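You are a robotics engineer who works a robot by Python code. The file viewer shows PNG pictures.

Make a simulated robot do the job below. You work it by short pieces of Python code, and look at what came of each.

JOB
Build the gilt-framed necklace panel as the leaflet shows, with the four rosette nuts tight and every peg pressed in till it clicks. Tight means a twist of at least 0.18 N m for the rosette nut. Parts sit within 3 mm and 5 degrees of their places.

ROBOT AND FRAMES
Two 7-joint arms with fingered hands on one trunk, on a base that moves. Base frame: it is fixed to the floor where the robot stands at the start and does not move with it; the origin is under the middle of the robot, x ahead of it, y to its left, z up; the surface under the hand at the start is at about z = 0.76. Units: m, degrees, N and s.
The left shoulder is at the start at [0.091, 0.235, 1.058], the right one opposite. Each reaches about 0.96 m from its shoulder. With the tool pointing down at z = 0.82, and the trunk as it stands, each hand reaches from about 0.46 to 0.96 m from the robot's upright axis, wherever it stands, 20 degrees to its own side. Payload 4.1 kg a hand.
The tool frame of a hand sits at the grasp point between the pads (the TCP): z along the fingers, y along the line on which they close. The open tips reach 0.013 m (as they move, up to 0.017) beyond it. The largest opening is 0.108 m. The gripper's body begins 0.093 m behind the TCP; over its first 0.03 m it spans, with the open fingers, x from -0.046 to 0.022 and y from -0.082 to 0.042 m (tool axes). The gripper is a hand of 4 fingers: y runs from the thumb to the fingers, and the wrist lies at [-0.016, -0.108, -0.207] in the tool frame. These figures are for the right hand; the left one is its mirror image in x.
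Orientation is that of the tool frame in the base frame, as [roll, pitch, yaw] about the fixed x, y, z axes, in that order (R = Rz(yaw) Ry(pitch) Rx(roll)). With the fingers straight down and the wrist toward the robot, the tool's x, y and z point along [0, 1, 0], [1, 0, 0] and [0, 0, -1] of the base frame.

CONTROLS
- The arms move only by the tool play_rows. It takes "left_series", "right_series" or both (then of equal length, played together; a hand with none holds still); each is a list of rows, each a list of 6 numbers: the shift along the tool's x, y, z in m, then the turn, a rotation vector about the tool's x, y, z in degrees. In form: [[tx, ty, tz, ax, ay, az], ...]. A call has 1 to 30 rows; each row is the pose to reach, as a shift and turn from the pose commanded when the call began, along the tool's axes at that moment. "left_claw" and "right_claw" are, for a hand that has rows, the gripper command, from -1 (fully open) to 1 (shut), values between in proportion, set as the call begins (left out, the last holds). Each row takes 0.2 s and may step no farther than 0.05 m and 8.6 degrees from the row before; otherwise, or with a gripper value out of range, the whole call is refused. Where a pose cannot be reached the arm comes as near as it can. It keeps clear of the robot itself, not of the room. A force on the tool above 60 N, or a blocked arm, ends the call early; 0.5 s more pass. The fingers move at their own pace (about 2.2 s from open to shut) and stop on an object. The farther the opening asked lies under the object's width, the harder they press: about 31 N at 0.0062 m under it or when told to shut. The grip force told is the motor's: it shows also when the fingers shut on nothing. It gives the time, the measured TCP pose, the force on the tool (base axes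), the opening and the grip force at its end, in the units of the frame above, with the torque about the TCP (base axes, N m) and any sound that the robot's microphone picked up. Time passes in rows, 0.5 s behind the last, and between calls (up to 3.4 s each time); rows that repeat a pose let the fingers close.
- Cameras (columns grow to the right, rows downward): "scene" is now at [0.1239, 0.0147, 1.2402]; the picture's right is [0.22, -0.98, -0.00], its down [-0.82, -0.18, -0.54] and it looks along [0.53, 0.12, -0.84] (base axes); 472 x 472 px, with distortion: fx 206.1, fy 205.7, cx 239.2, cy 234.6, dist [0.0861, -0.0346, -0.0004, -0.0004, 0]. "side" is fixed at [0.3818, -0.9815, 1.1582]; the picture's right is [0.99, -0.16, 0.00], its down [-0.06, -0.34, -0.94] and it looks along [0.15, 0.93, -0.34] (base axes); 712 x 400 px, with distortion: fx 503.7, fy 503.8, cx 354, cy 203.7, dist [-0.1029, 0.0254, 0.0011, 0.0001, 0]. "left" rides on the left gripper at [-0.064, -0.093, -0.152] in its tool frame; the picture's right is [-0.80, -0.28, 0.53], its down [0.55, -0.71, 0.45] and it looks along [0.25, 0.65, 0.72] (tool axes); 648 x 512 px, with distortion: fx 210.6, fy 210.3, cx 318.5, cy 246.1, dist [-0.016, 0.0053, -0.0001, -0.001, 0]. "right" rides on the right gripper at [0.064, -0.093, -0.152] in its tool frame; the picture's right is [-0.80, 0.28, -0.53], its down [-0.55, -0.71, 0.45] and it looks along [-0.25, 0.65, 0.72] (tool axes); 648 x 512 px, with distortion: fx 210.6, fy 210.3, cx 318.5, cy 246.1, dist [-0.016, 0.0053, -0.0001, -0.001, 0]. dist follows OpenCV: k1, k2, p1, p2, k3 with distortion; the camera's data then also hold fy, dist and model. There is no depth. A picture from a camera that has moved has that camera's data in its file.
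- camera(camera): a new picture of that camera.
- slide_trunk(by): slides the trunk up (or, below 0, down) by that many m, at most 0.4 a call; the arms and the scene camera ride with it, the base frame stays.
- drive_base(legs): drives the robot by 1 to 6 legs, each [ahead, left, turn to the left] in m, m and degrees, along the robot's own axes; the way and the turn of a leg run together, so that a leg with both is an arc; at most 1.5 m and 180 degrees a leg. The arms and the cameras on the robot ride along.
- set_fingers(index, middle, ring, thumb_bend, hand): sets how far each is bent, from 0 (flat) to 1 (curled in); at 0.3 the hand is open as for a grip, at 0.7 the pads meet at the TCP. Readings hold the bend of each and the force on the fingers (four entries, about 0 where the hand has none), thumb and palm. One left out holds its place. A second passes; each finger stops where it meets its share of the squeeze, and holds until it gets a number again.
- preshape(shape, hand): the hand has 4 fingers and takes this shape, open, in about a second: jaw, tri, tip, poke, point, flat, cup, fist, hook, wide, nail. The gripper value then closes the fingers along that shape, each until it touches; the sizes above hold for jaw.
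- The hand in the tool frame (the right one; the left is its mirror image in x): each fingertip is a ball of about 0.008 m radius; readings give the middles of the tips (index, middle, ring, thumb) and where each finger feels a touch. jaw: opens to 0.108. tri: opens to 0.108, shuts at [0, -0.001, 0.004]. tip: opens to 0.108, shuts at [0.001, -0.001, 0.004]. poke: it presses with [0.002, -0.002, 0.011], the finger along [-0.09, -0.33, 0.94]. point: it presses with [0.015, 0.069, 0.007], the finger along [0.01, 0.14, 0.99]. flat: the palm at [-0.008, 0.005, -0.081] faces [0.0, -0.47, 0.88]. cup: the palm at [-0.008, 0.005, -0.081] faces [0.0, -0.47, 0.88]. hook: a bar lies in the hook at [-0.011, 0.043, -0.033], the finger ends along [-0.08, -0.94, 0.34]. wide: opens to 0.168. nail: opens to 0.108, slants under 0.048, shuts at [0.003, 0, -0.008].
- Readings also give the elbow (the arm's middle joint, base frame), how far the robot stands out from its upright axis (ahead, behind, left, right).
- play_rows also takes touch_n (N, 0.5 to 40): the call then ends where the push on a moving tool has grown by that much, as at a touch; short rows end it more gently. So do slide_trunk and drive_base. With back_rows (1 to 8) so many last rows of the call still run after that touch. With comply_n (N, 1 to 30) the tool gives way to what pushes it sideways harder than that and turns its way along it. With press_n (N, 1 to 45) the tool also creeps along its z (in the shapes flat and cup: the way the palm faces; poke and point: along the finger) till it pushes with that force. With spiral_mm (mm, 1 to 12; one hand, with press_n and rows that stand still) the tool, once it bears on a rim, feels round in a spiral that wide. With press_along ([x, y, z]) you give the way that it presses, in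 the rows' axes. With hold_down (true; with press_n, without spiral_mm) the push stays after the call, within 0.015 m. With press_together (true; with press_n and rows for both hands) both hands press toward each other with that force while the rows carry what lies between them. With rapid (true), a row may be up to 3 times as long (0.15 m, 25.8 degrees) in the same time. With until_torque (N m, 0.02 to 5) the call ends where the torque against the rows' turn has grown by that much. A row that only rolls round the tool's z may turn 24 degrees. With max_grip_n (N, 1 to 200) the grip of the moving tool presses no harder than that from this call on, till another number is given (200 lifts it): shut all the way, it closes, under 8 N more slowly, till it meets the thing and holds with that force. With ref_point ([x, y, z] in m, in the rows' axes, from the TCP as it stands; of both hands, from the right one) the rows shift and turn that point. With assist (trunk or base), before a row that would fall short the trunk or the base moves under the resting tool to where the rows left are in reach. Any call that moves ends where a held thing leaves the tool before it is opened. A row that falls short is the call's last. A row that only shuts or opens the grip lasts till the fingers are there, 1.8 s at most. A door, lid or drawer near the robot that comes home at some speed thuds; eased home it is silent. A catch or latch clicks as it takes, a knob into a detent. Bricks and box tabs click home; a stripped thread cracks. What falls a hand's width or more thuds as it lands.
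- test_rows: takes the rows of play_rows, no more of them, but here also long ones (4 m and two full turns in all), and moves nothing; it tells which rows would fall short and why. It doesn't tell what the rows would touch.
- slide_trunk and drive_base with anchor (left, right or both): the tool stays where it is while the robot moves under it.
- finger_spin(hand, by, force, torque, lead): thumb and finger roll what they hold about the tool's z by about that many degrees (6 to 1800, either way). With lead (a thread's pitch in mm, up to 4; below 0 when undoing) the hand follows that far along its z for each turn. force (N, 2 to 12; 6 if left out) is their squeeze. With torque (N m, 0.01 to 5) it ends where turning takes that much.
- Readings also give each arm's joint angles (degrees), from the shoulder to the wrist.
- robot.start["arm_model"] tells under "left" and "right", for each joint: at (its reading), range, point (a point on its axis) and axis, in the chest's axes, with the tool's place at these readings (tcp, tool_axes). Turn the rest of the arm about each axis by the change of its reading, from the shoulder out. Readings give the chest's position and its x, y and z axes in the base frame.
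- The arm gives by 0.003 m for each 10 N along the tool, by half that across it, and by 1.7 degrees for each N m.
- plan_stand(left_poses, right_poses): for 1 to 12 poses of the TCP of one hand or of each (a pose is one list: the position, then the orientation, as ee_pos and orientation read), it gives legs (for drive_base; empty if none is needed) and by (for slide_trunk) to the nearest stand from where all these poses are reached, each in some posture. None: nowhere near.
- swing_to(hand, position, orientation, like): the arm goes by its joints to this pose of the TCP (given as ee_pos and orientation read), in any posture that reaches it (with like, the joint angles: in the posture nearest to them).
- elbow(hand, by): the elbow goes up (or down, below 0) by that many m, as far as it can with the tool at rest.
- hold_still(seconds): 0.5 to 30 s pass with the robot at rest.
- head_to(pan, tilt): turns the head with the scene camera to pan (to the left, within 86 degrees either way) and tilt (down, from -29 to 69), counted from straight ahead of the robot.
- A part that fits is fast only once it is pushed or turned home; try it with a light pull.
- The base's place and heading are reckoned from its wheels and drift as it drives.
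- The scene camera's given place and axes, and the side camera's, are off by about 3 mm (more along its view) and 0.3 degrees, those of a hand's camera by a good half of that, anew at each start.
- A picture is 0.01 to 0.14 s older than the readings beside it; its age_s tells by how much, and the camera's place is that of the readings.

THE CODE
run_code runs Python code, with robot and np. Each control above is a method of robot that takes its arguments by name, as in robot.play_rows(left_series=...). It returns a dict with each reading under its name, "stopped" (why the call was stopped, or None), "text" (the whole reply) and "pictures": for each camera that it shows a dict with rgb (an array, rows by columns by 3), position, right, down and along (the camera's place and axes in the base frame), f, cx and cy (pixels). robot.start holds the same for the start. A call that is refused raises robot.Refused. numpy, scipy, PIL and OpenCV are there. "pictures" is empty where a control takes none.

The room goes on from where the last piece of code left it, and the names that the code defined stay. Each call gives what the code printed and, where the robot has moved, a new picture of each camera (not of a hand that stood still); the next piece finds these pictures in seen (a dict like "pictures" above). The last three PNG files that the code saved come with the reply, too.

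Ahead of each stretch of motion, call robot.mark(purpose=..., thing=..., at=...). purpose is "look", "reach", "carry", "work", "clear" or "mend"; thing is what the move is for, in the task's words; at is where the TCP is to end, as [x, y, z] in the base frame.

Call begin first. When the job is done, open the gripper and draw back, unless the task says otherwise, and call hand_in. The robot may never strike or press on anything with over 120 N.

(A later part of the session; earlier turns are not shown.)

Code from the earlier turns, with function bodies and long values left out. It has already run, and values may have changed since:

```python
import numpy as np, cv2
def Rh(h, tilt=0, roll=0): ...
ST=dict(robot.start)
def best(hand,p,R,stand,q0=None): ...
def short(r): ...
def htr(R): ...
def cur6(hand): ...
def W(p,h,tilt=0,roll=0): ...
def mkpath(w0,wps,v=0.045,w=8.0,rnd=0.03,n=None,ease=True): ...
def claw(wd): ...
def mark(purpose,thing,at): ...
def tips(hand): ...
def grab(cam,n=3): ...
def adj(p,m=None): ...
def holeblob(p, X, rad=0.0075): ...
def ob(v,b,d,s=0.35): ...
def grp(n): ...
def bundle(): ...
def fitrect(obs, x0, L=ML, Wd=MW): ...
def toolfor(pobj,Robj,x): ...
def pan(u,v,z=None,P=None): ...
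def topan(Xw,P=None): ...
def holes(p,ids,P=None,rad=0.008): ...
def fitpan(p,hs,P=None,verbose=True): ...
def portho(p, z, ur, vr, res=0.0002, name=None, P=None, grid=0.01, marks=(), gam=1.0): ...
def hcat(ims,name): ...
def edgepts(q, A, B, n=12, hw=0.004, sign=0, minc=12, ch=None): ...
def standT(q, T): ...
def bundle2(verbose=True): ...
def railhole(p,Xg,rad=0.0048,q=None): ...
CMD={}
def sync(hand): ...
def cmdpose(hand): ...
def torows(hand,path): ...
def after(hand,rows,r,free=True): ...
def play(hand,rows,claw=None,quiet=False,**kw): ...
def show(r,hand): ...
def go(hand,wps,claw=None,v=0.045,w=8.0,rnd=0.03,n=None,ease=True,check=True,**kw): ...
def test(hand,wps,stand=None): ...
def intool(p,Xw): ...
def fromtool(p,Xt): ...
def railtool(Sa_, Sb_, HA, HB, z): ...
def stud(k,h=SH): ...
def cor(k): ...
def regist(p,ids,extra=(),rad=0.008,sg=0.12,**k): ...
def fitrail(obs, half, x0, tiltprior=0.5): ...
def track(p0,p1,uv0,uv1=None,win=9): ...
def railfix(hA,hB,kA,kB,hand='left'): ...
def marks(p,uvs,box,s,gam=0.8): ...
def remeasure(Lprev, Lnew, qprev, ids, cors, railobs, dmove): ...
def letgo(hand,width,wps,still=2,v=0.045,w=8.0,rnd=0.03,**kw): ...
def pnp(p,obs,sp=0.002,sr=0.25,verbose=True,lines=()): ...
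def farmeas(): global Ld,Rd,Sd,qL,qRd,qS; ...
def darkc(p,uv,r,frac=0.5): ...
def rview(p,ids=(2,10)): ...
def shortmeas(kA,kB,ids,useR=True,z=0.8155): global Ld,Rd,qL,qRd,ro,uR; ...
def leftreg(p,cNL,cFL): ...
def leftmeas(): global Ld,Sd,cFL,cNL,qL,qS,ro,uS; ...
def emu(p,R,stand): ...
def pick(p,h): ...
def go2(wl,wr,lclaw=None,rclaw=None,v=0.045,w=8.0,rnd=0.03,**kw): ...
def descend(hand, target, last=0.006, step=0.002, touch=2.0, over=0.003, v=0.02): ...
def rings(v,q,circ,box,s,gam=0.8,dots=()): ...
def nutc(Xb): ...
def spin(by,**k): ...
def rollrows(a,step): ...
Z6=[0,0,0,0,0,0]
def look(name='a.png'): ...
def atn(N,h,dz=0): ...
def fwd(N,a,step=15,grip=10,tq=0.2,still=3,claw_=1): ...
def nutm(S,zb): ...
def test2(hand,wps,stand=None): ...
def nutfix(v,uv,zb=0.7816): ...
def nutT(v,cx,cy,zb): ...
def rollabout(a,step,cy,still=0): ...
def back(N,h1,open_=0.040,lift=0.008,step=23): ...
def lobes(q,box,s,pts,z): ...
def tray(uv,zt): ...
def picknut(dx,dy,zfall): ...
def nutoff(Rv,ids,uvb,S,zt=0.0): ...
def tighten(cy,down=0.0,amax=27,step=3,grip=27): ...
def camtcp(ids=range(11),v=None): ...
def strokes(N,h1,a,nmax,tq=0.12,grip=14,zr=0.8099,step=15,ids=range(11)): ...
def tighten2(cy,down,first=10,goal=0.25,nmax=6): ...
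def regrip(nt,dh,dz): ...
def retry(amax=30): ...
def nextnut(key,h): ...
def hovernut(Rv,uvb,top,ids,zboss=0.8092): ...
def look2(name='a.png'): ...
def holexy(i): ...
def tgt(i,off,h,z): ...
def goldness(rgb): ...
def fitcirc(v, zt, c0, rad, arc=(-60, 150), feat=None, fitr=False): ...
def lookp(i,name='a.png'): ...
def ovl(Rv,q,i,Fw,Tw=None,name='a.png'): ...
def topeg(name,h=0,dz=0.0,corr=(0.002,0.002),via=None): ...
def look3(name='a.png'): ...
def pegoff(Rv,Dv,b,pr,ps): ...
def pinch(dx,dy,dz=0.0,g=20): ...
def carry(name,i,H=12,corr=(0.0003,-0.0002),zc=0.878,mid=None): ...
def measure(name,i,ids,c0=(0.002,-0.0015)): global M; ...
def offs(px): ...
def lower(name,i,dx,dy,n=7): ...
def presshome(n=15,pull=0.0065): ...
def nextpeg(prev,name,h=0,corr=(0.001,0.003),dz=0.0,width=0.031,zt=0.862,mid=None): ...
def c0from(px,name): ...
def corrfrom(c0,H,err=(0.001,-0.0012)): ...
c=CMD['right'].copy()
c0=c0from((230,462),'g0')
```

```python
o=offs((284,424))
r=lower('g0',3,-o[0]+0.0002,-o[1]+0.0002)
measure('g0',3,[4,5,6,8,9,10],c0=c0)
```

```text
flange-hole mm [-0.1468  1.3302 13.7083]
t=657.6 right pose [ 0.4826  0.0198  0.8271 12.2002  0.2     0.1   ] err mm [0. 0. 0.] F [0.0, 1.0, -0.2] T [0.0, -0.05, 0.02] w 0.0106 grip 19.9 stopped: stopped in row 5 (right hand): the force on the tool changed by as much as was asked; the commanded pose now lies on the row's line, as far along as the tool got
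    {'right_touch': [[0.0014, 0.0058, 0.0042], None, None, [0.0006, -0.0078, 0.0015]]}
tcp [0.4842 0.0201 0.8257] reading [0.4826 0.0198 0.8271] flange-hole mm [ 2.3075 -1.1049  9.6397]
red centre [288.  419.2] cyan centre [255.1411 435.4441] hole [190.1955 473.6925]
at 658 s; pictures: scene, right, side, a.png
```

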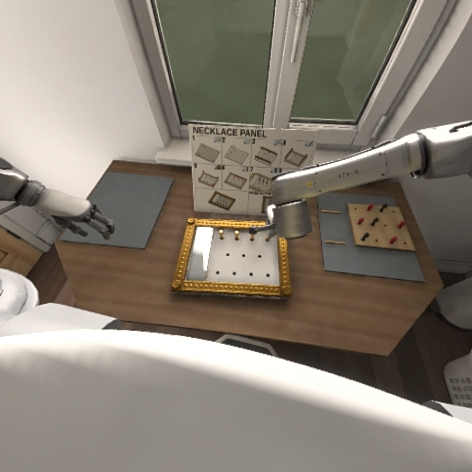

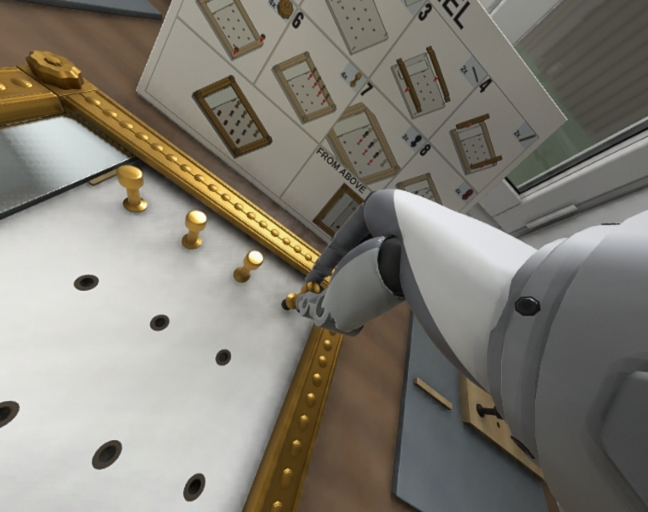

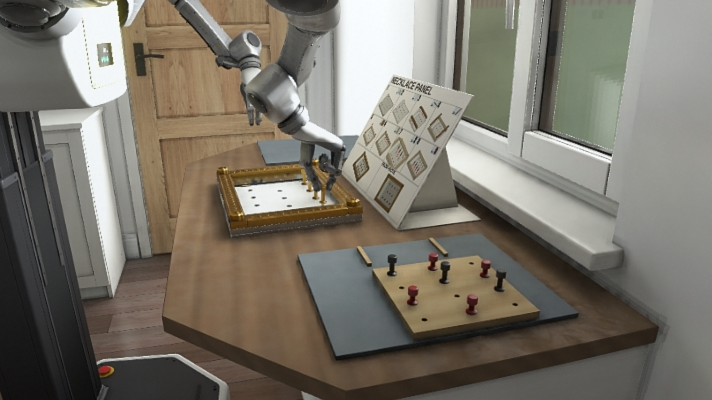

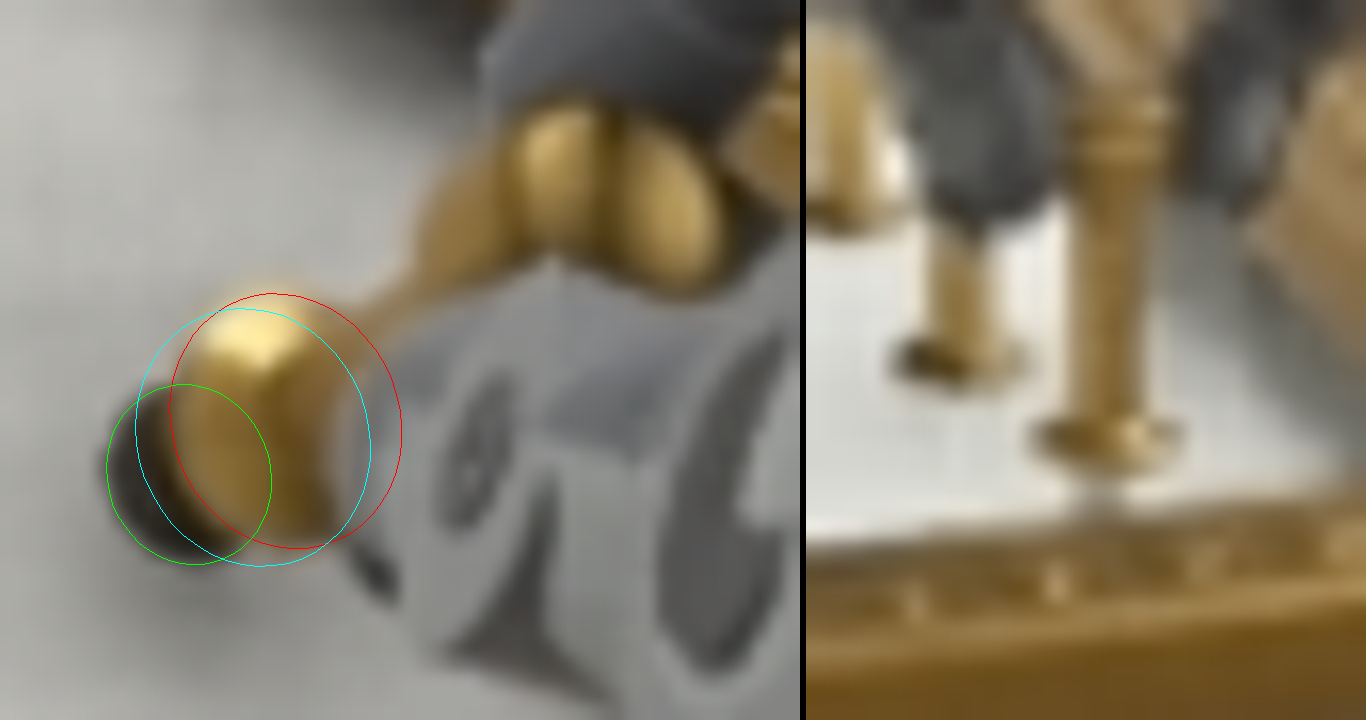

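```python
o=offs((284,424))
c=CMD['right'].copy(); dx,dy=-o[0]+0.0001,-o[1]
rows=[c+[dx,dy,z,0,0,0] for z in (0.0008,0.0,-0.0015,-0.003,-0.005,-0.007,-0.009)]
r=play('right',torows('right',rows),touch_n=3)
measure('g0',3,[4,5,6,8,9,10],c0=c0)
```

```text
flange-hole mm [ 1.8809 -1.0737  9.6397]
t=659.2 right pose [ 0.4805  0.0211  0.8246 12.2002  0.2     0.1   ] err mm [0. 0. 0.] F [1.1, 0.0, 0.3] T [-0.03, -0.05, -0.01] w 0.0107 grip 19.5 stopped: stopped in row 6 (right hand): the force on the tool changed by as much as was asked; the commanded pose now lies on the row's line, as far along as the tool got
    {'right_touch': [[0.0003, 0.0063, 0.0037], None, None, [-0.0001, -0.0077, 0.0019]]}
tcp [0.4817 0.0212 0.8227] reading [0.4805 0.0211 0.8246] flange-hole mm [-0.1021 -0.0294  6.5721]
red centre [288.  419.2] cyan centre [288.5223 417.6672] hole [243.3671 444.2777]
at 659 s; pictures: scene, side, a.png
```

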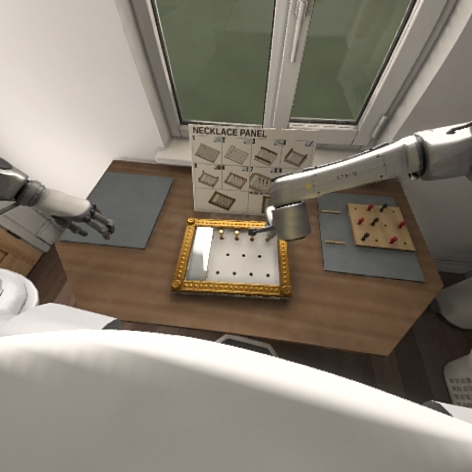

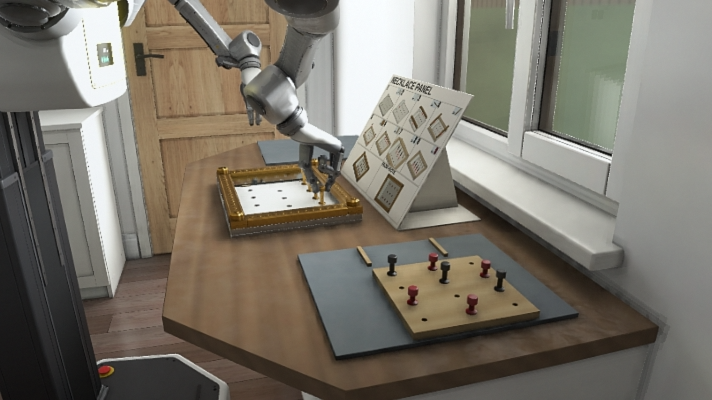

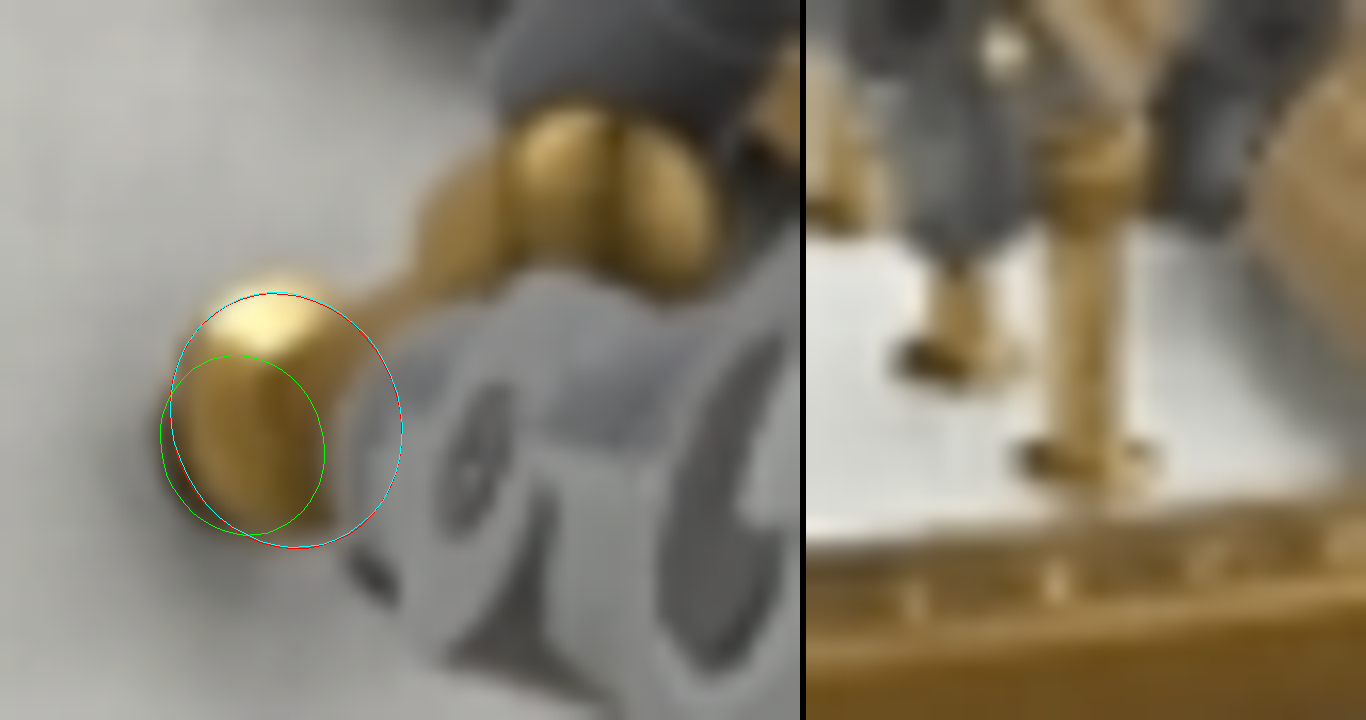

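```python
ok=presshome(); print(ok)
if ok:
    r=nextpeg('g0','k2',corr=(0.0005,0.002),dz=0.0,mid=[W((0.52,-0.15,0.862),6)],zt=0.858)
    Rv,Dv,b=look3()
```

```text
t=660.9 right pose [ 0.4804  0.0221  0.8157 12.2001  0.1     0.1   ] err mm [0. 0. 0.] F [0.5, -0.6, 8.8] T [0.0, -0.03, -0.03] w 0.0113 grip 20.0 stopped: None
    {'right_mean force': [0.95, 0.06, 8.34], 'right_touch': [[0.0013, 0.0062, 0.0038], None, None, [0.0001, -0.0078, 0.0028]], 'heard': 'snap'}
heard: snap z 0.8157
t=662.2 right pose [ 0.4816  0.0211  0.8167 12.2     0.2    -0.    ] err mm [ 1.2 -1.  -5.3] F [0.0, 0.0, -4.4] T [0.02, -0.04, -0.01] w 0.0102 grip 19.8 stopped: None
    {'right_mean force': [0.42, 0.26, -4.52], 'right_touch': [[0.0009, 0.0068, 0.0036], None, None, [-0.0005, -0.0078, 0.0018]]}
pull -4.52 dz 0.0010000000000000009
True
t=665.4 right pose [ 0.4816  0.0196  0.8498 12.2     0.2    -0.    ] err mm [ 0.  -0.4  1.1] F [0.2, -0.8, 0.5] T [-0.01, 0.02, 0.03] w 0.0307 grip 0.0 stopped: None
t=667.6 right pose [ 0.5547 -0.3027  0.8102  0.     -0.     -0.2   ] err mm [ 0.9 -0.7  1.6] F [-0.6, -0.6, 0.3] T [0.04, -0.03, -0.01] w 0.0307 grip 0.1 stopped: None
side box (366, 241, 416, 297) cross [432.0735 326.6611]
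at 668 s; pictures: scene, right, side, a.png
```

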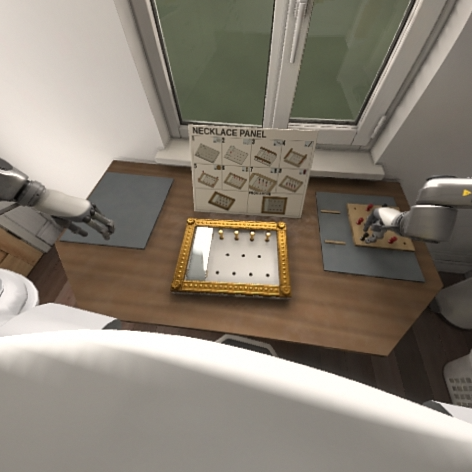

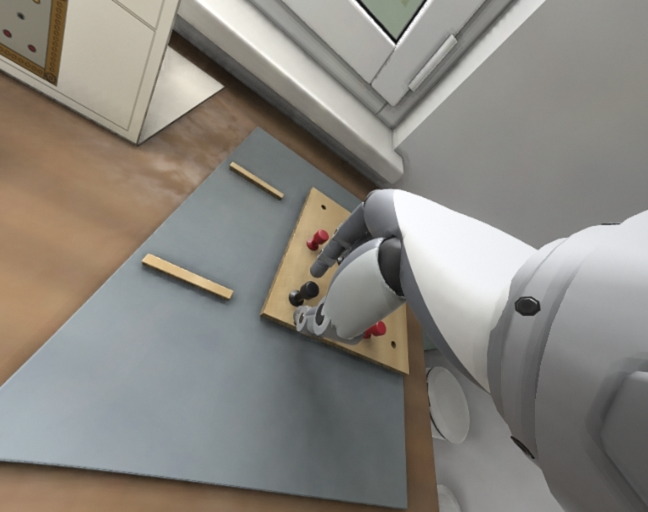

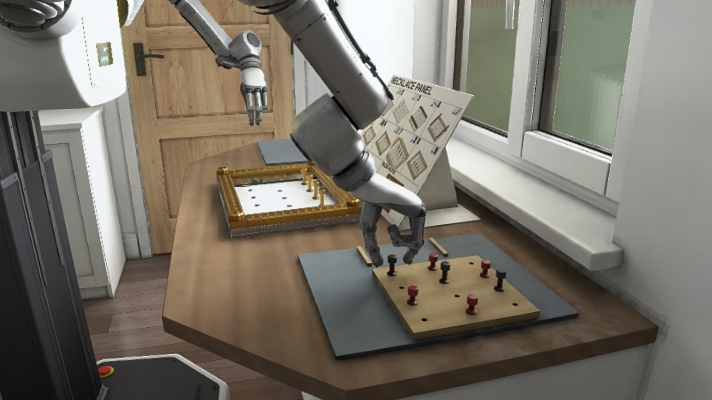

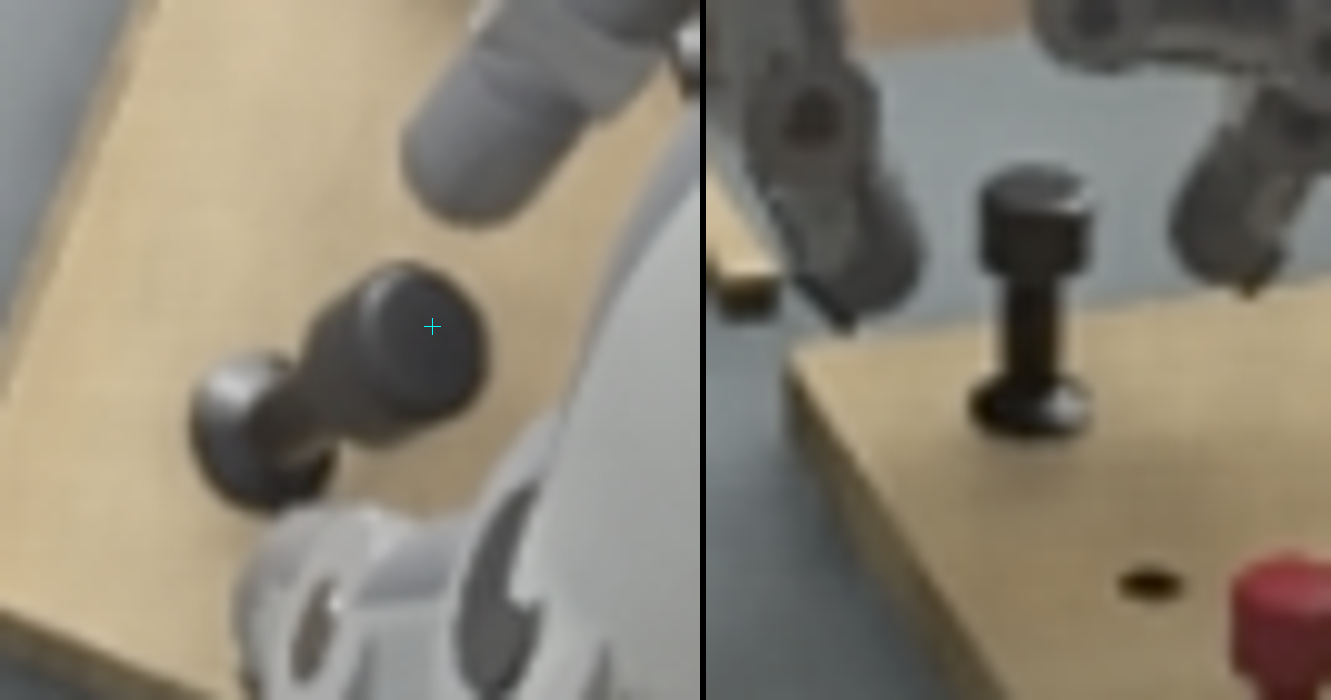

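```python
t=pegoff(Rv,Dv,b,(420,338),(1036,192))
d=Rh(0)@(t-np.array([0.0022,-0.0003,-0.0033])); print(d*1e3)
if np.abs(d).max()<0.0015: r=pinch(0,0,0)
else: r=pinch(*d)
Rv,Dv,b=look3()
```

```text
tri [ 0.5546 -0.3011  0.8128] [array([ 0.51, -0.92]), array([-0.48,  0.31])] tool [ 2.2141 -0.2511 -3.1884]
   [ 3.2883 -2.68   -5.5   ]
   [ 2.8877 -2.0798 -4.5   ]
   [ 2.4872 -1.4795 -3.5   ]
[ 0.0489  0.0141 -0.1116]
t=669.6 right pose [ 0.555  -0.3025  0.8103 -0.0998 -0.1    -0.2   ] err mm [ 1.2 -0.5  1.7] F [-0.7, 0.2, -0.1] T [-0.01, 0.0, -0.04] w 0.0113 grip 9.2 stopped: None
    {'right_mean force': [0.26, 0.16, -0.05], 'right_touch': [[0.0022, 0.0046, 0.0038], None, None, [0.0007, -0.0093, 0.0026]]}
[[0.0015, 0.0094, 0.0037], [-0.0087, -0.0051, -0.0615], [-0.0264, -0.0074, -0.0691], [-0.0005, -0.0159, 0.0029]]
side box (366, 241, 416, 297) cross [432.0735 326.6611]
at 670 s; pictures: scene, right, side, a.png
```

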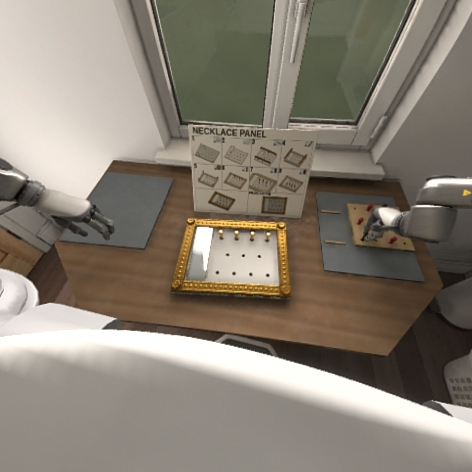

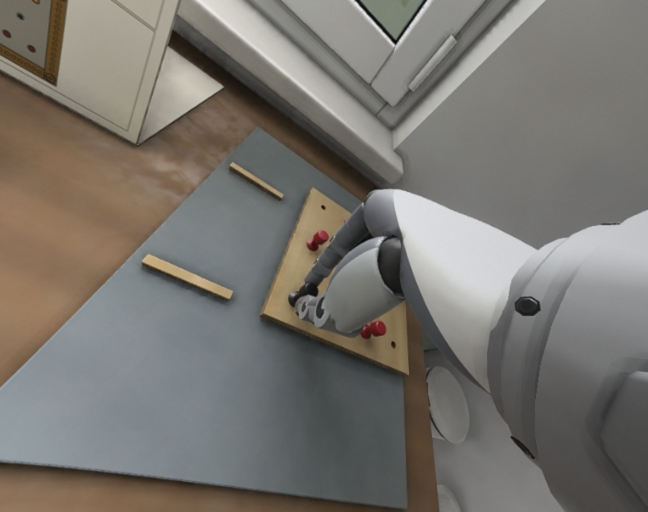

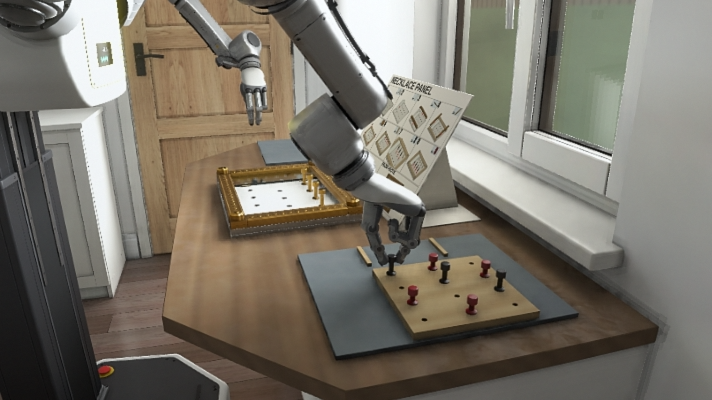

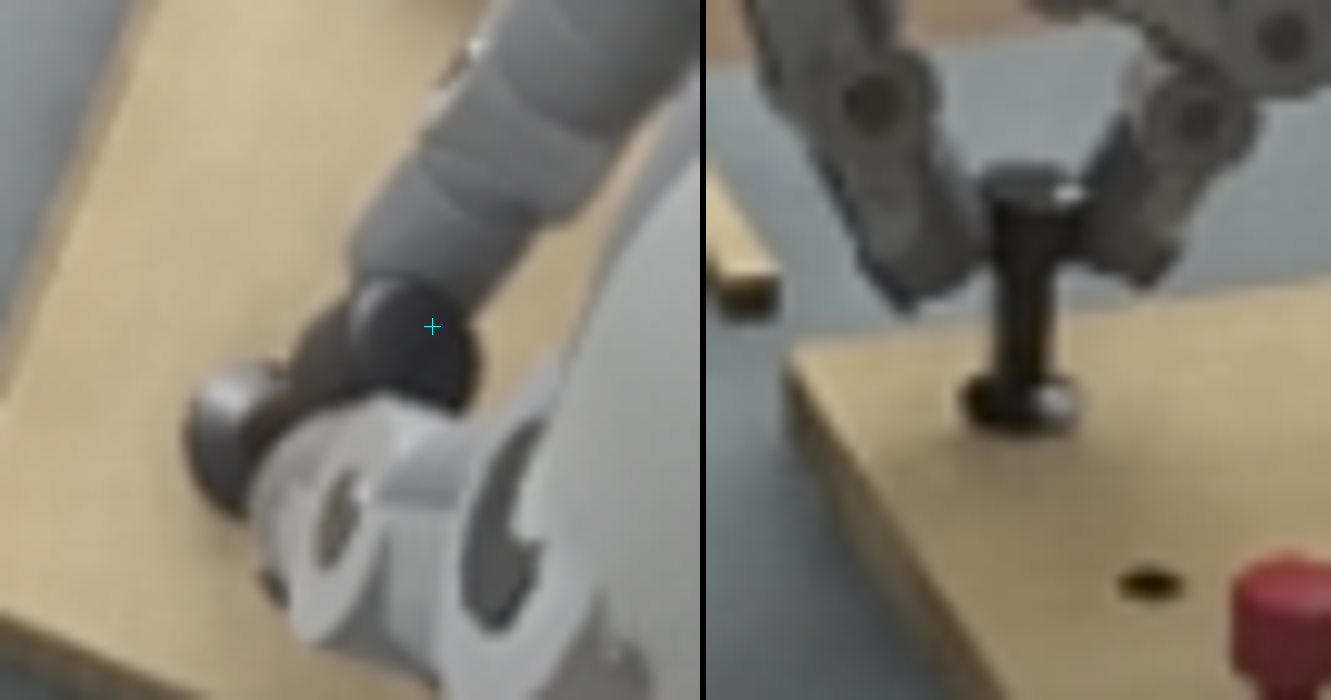

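```python
def regrip(name,dx,dy,dz=0):
    col={'g':'gold','k':'black','r':'red'}[name[0]]
    c=CMD['right'].copy()
    mark('mend',col+' peg',[float(x) for x in np.round(c[:3],3)])
    play('right',torows('right',[c,c+[dx,dy,dz,0,0,0]]),claw(0.02))
    r=play('right',[Z6],1.0,max_grip_n=20)
    print(ST['right_fingertips'],ST['right_finger forces']); return r
r=regrip('k2',0.0,0.001)
Rv,Dv,b=look3()
```

```text
t=671.3 right pose [ 0.5538 -0.3014  0.8097 -0.0998 -0.1    -0.2   ] err mm [-0.  -0.4  1.1] F [-0.3, -0.2, 0.5] T [-0.02, 0.0, 0.0] w 0.0206 grip 0.1 stopped: None
t=672.6 right pose [ 0.5538 -0.3014  0.8097 -0.0998 -0.1    -0.2   ] err mm [-0.  -0.4  1.1] F [0.3, 0.3, 0.0] T [0.0, -0.04, 0.02] w 0.0122 grip 19.9 stopped: None
    {'right_mean force': [0.35, 0.06, 0.1], 'right_touch': [[0.0011, 0.0071, 0.0038], None, None, [-0.0001, -0.0081, 0.0028]]}
[[0.001, 0.0112, 0.0036], [-0.009, -0.0041, -0.057], [-0.0272, -0.0075, -0.0653], [0.0002, -0.013, 0.0016]] [17.5, 0.0, 0.0, 0.1, 17.2, 0.0]
side box (365, 241, 415, 297) cross [432.0735 326.6611]
at 673 s; pictures: scene, side, a.png
```

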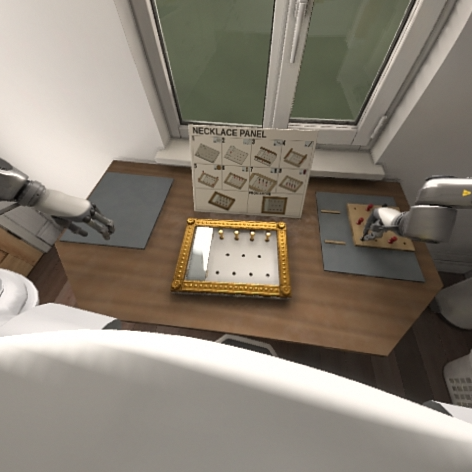

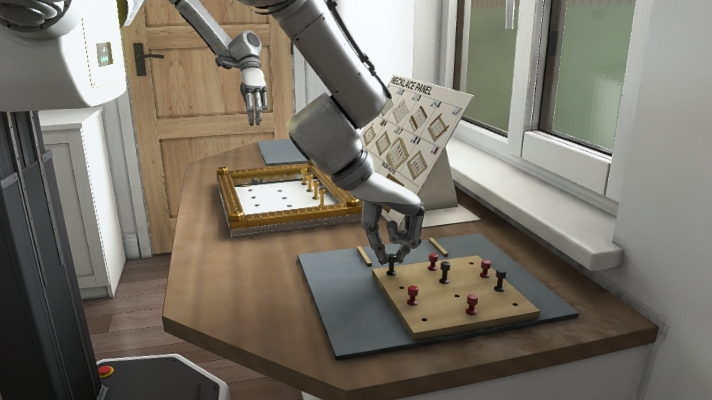

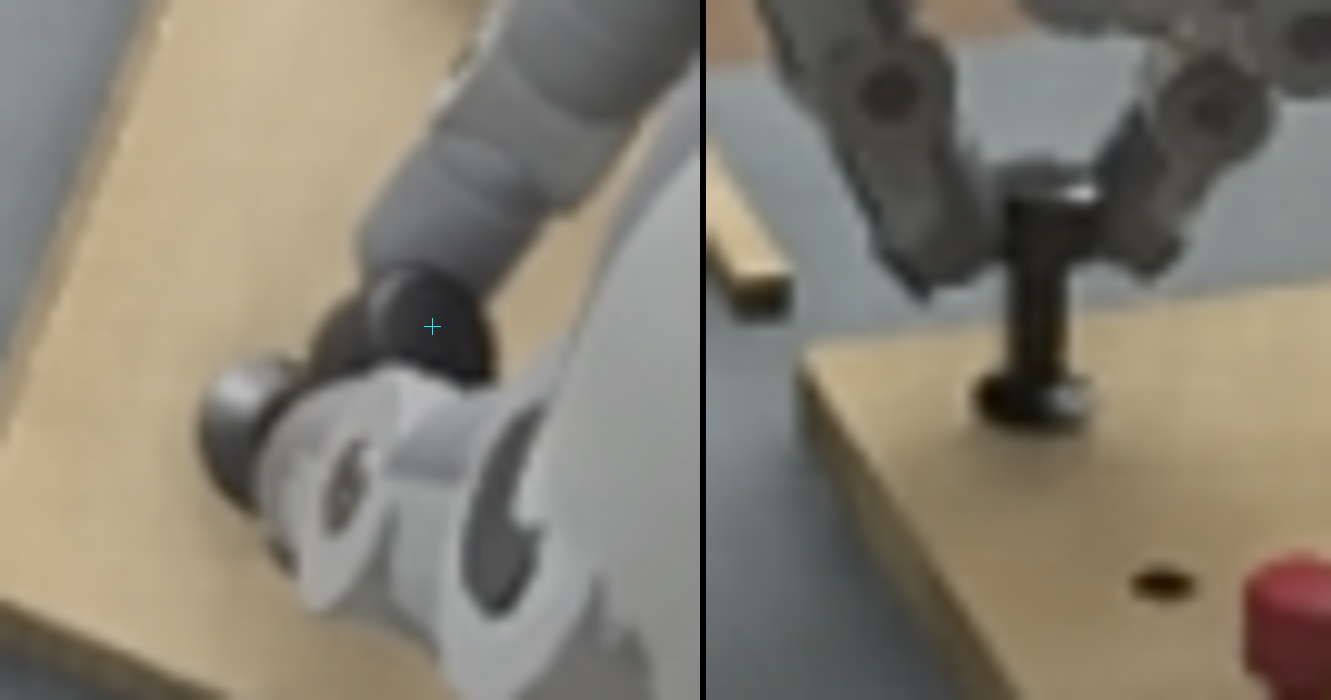

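```python
c0=c0from((270,436),'k2')
r=carry('k2',4,corr=corrfrom(c0,12,err=(0.0003,-0.001)),zc=0.872,mid=[W((0.50,-0.17,0.874),5)])
measure('k2',4,[6,7,8,9,10],c0=c0)
```

```text
c0 [ 0.9063 -0.4404 28.5   ]
t=676.1 right pose [ 0.3956  0.1477  0.8229 12.2     0.1     0.    ] err mm [0.9 2.3 0.9] F [-0.4, 0.4, 0.1] T [0.0, 0.03, -0.01] w 0.0118 grip 19.8 stopped: None
    {'right_touch': [[0.0014, 0.0076, 0.004], None, None, [-0.0002, -0.0077, 0.0016]]}
15 rows
tcp [0.395  0.1465 0.8231] reading [0.3956 0.1477 0.8229] flange-hole mm [ 0.1064  2.0949 14.9565]
red centre [352.  377.6] cyan centre [376.2407 401.4562] hole [269.0029 463.0823]
at 676 s; pictures: scene, right, side, a.png
```

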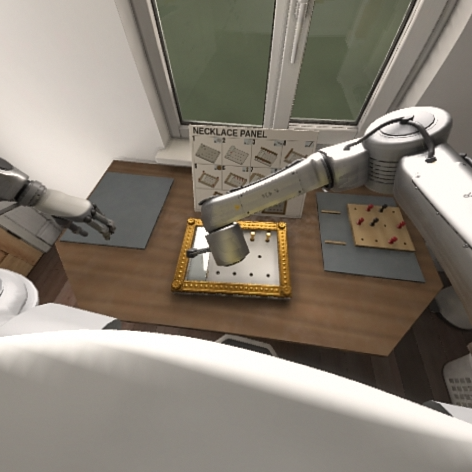

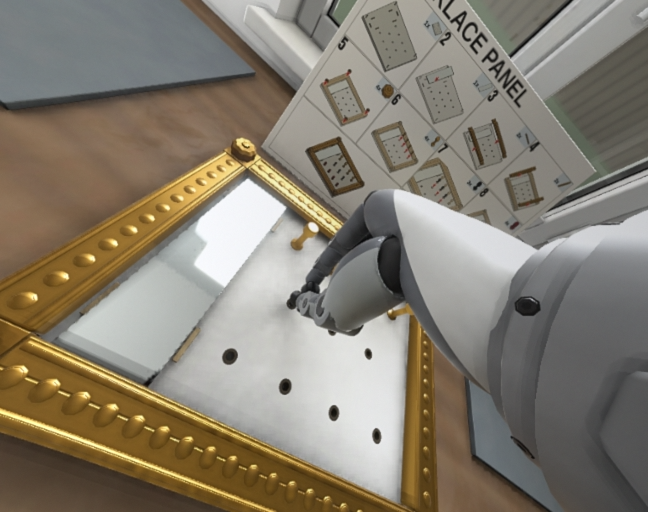

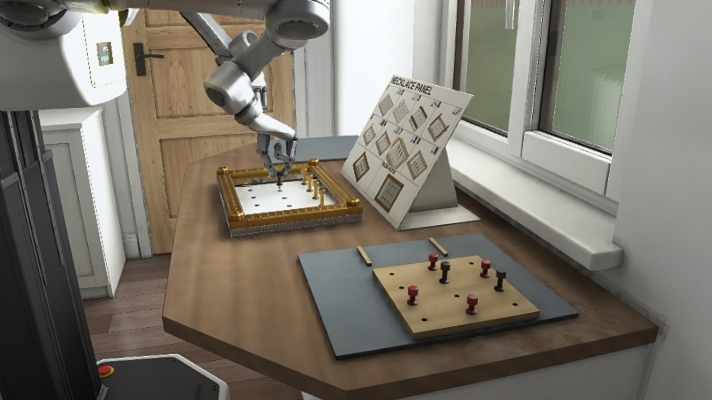

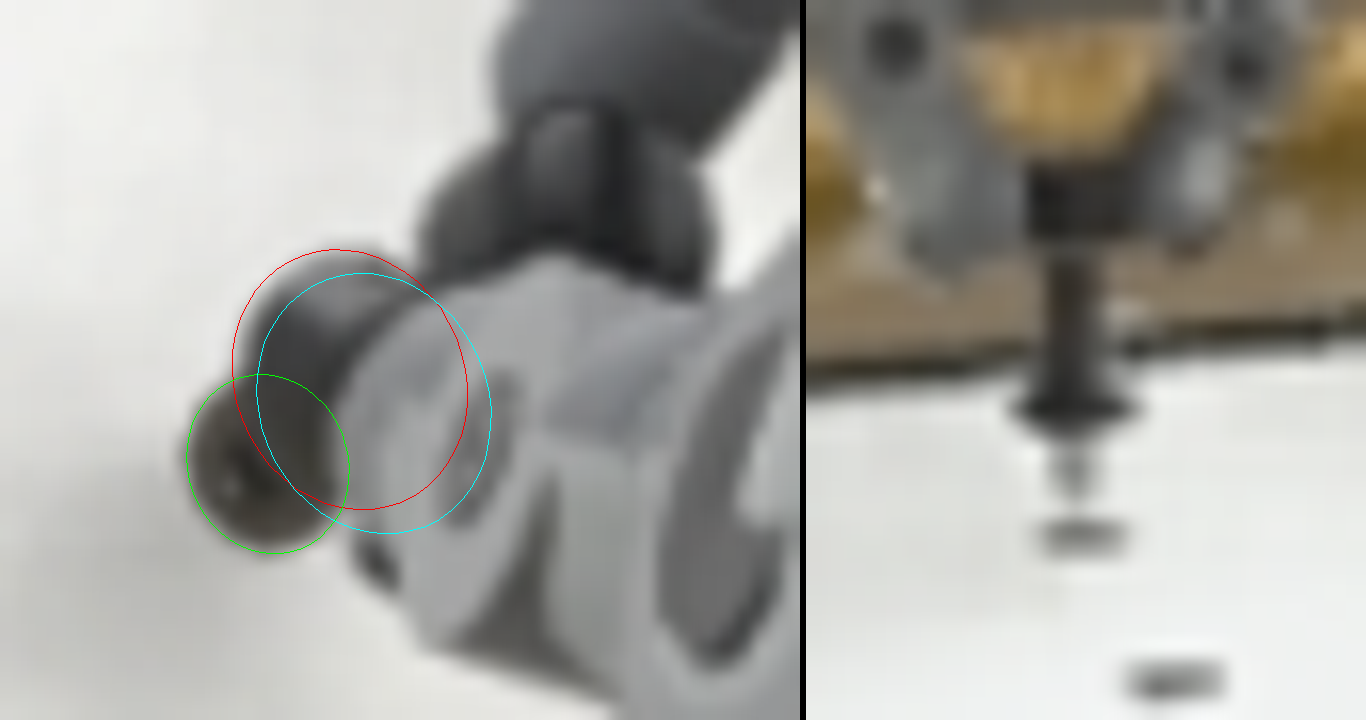

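```python
o=offs((360,384))
r=lower('k2',4,0.0004,-o[1],n=8)
measure('k2',4,[6,7,8,9,10],c0=c0)
```

```text
flange-hole mm [ 0.1458  1.4564 14.9565]
t=677.9 right pose [ 0.3947  0.1445  0.8159 12.2     0.1     0.    ] err mm [0. 0. 0.] F [-1.3, -0.1, -1.2] T [-0.03, 0.0, 0.01] w 0.0117 grip 20.1 stopped: stopped in row 6 (right hand): the force on the tool changed by as much as was asked; the commanded pose now lies on the row's line, as far along as the tool got
    {'right_touch': [[0.0012, 0.0071, 0.0036], None, None, [0.0003, -0.0083, 0.0021]]}
tcp [0.3952 0.1448 0.8148] reading [0.3947 0.1445 0.8159] flange-hole mm [0.2473 0.3978 6.7048]
red centre [352.  377.6] cyan centre [354.6795 384.899 ] hole [305.6946 413.8003]
at 678 s; pictures: scene, right, side, a.png
```

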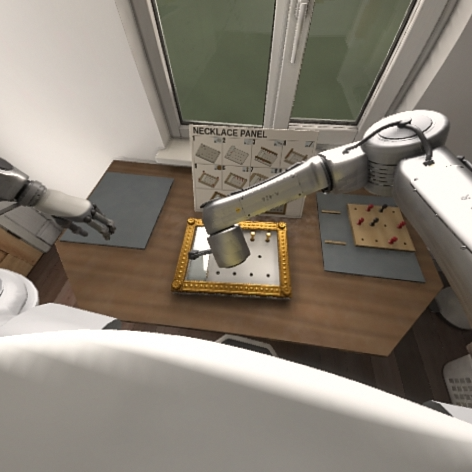

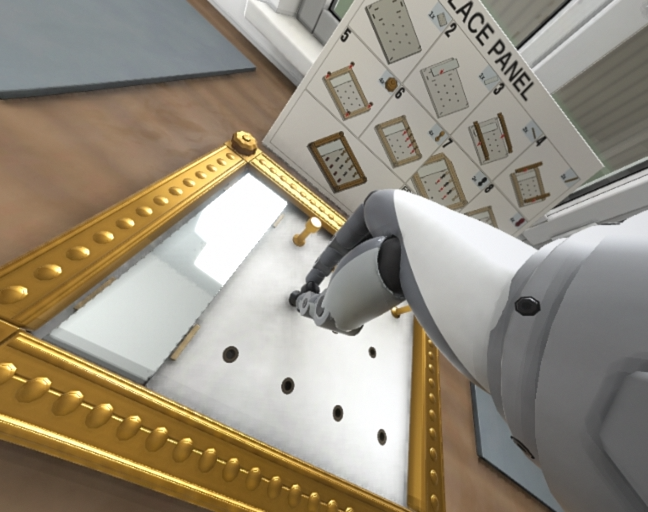

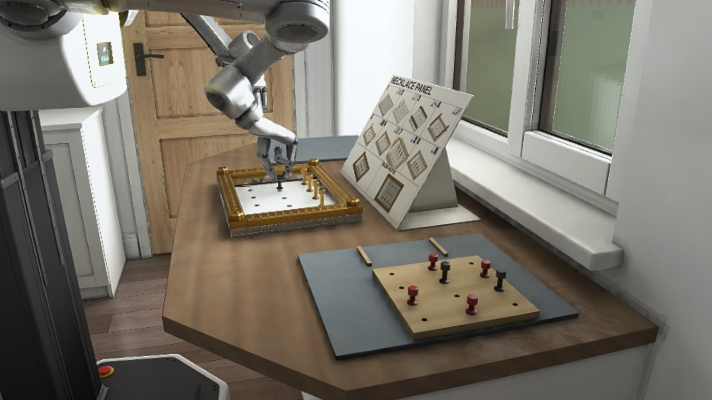

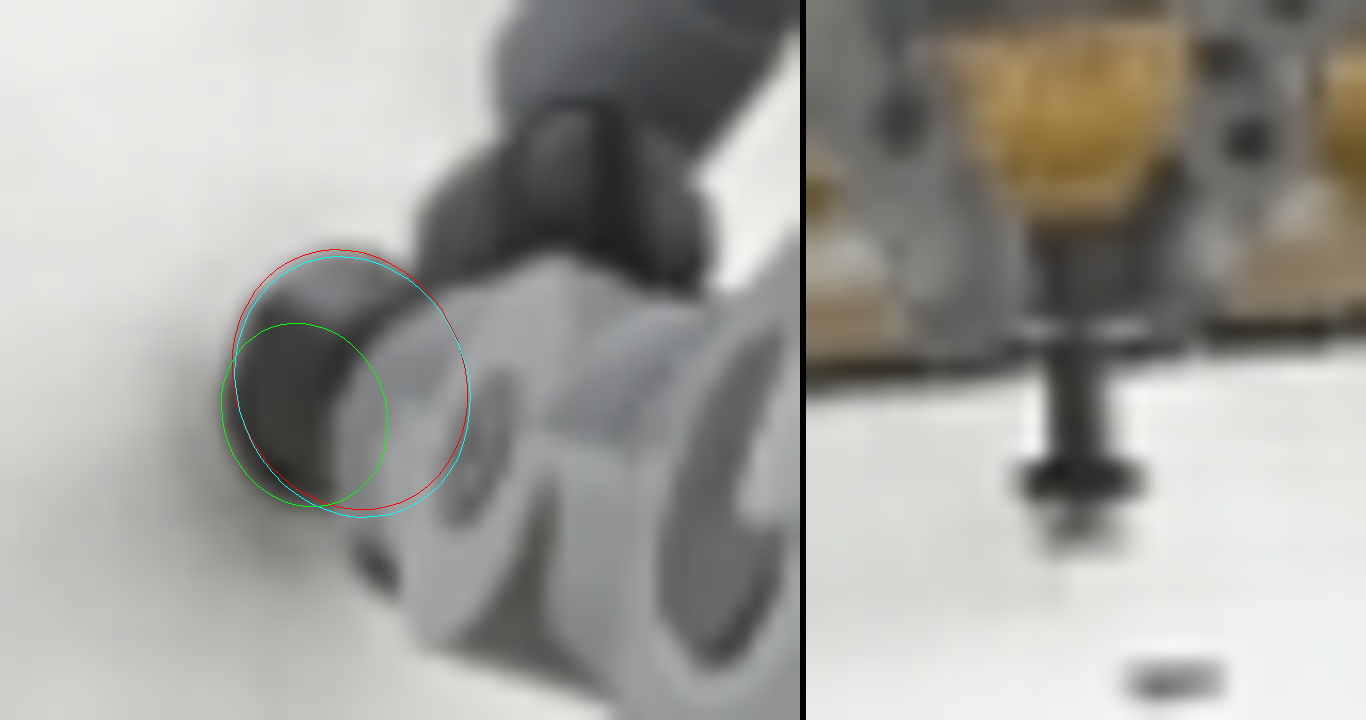

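```python
ok=presshome(); print(ok)
if ok:
    r=nextpeg('k2','k1',corr=(-0.0003,0.0028),dz=-0.0008,width=0.026,mid=[W((0.52,-0.17,0.86),6)],zt=0.856)
    Rv,Dv,b=look3()
```

```text
t=679.6 right pose [ 0.3947  0.1444  0.8092 12.2    -0.      0.1   ] err mm [0. 0. 0.] F [-1.4, -0.7, 8.4] T [0.01, -0.02, -0.01] w 0.0117 grip 20.1 stopped: None
    {'right_mean force': [0.02, 0.26, 8.74], 'right_touch': [[0.0012, 0.0072, 0.0036], None, None, [0.0, -0.0076, 0.0016]], 'heard': 'snap'}
heard: snap z 0.8092
t=680.9 right pose [ 0.3946  0.1445  0.8103 12.2     0.1     0.    ] err mm [-0.1  0.1 -5.5] F [-0.6, 0.8, -4.3] T [-0.03, 0.02, 0.0] w 0.0116 grip 19.7 stopped: None
    {'right_mean force': [0.11, 0.44, -4.46], 'right_touch': [[0.0016, 0.007, 0.0037], None, None, [0.0009, -0.0074, 0.0027]]}
pull -4.46 dz 0.0010999999999999899
True
t=683.9 right pose [ 0.3957  0.1421  0.8456 12.2001  0.1     0.1   ] err mm [ 1.2 -2.5  1.9] F [1.2, -0.1, 0.3] T [0.01, -0.01, 0.02] w 0.0286 grip 0.1 stopped: None
t=686.9 right pose [ 0.6235 -0.3421  0.8105 -0.3997 -0.1    -0.4   ] err mm [-4.3 -3.2  2.7] F [0.0, 0.6, -0.8] T [0.0, 0.01, 0.0] w 0.0287 grip 0.2 stopped: None
side box (416, 249, 466, 305) cross [432.0735 326.6611]
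at 687 s; pictures: scene, right, side, a.png
```

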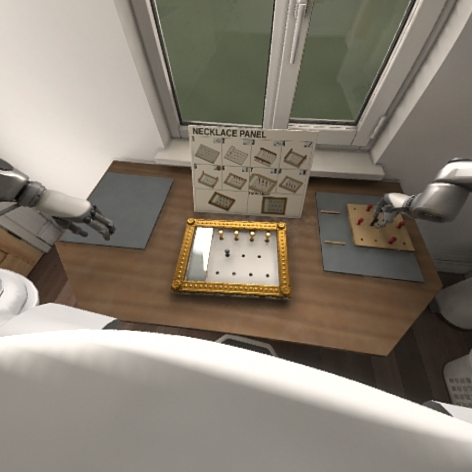

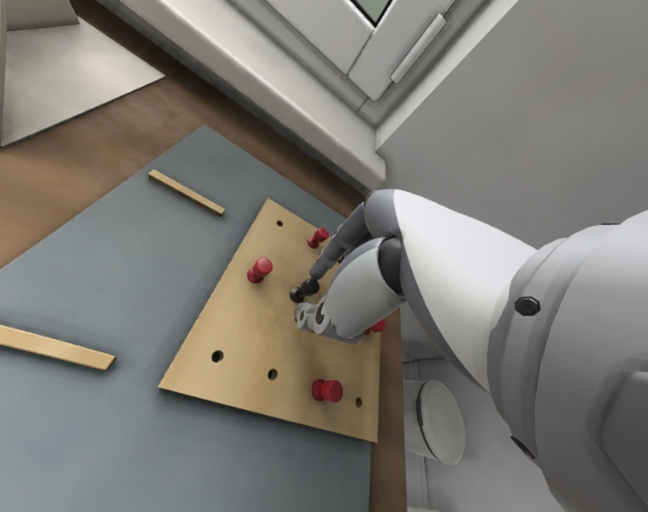

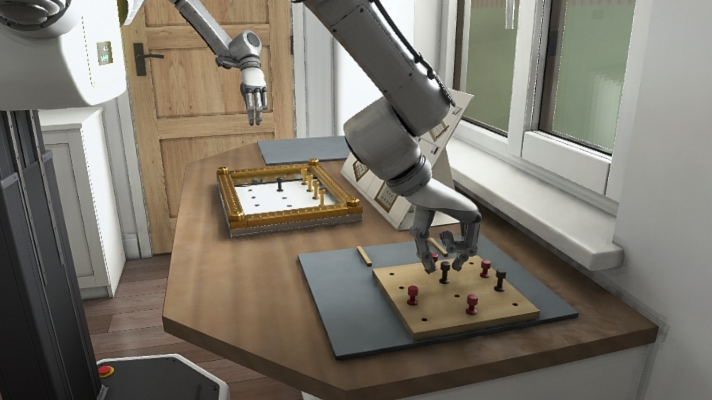

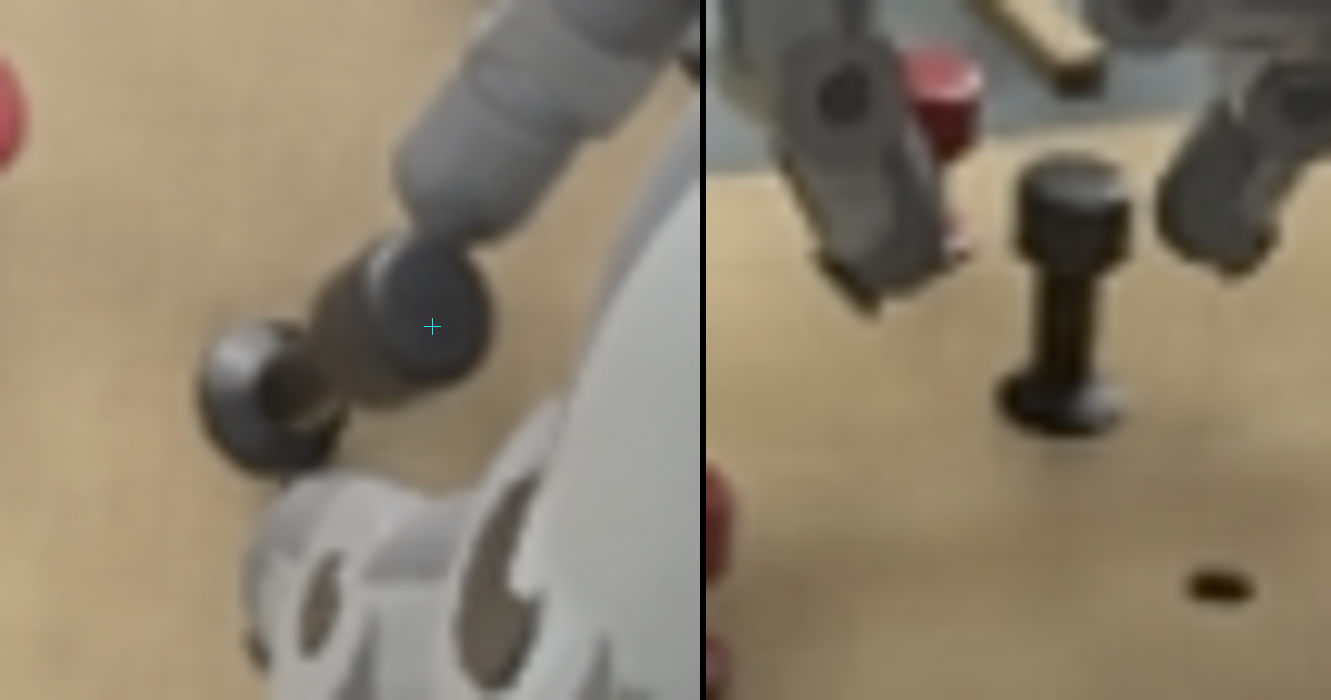

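```python
t=pegoff(Rv,Dv,b,(428,305),(1075,183))
TG=np.array([0.0016,0.0,-0.0033])
d=Rh(0)@(t-TG); print(d*1e3)
assert np.abs(d).max()<0.006
r=pinch(*d)
Rv,Dv,b=look3()
```

```text
tri [ 0.6282 -0.3388  0.8125] [array([ 0.59, -0.9 ]), array([-0.53,  0.33])] tool [ 1.8109  4.1122 -1.4751]
   [ 3.646   0.5015 -5.5   ]
   [ 3.2479  1.1233 -4.5   ]
   [ 2.8497  1.745  -3.5   ]
[ 4.1122  0.2109 -1.8249]
t=687.4 right pose [ 0.6299 -0.3391  0.808  -0.3     0.     -0.3   ] err mm [-2.  -0.4  2. ] F [0.0, -0.6, 0.7] T [-0.05, -0.03, -0.01] w 0.0287 grip 0.0 stopped: None
t=689.1 right pose [ 0.6305 -0.3401  0.8095 -0.3     0.     -0.4   ] err mm [-1.4 -1.4  3.5] F [0.3, -0.2, -0.2] T [-0.02, 0.01, -0.02] w 0.0103 grip 19.5 stopped: None
    {'right_mean force': [0.3, 0.1, 0.27], 'right_touch': [[0.0008, 0.0062, 0.004], None, None, [-0.0002, -0.0082, 0.0021]]}
[[0.0, 0.0104, 0.0039], [-0.009, -0.0039, -0.0569], [-0.0271, -0.0065, -0.0652], [0.0, -0.0137, 0.0037]]
side box (420, 249, 470, 305) cross [432.0735 326.6611]
at 689 s; pictures: scene, right, side, a.png
```

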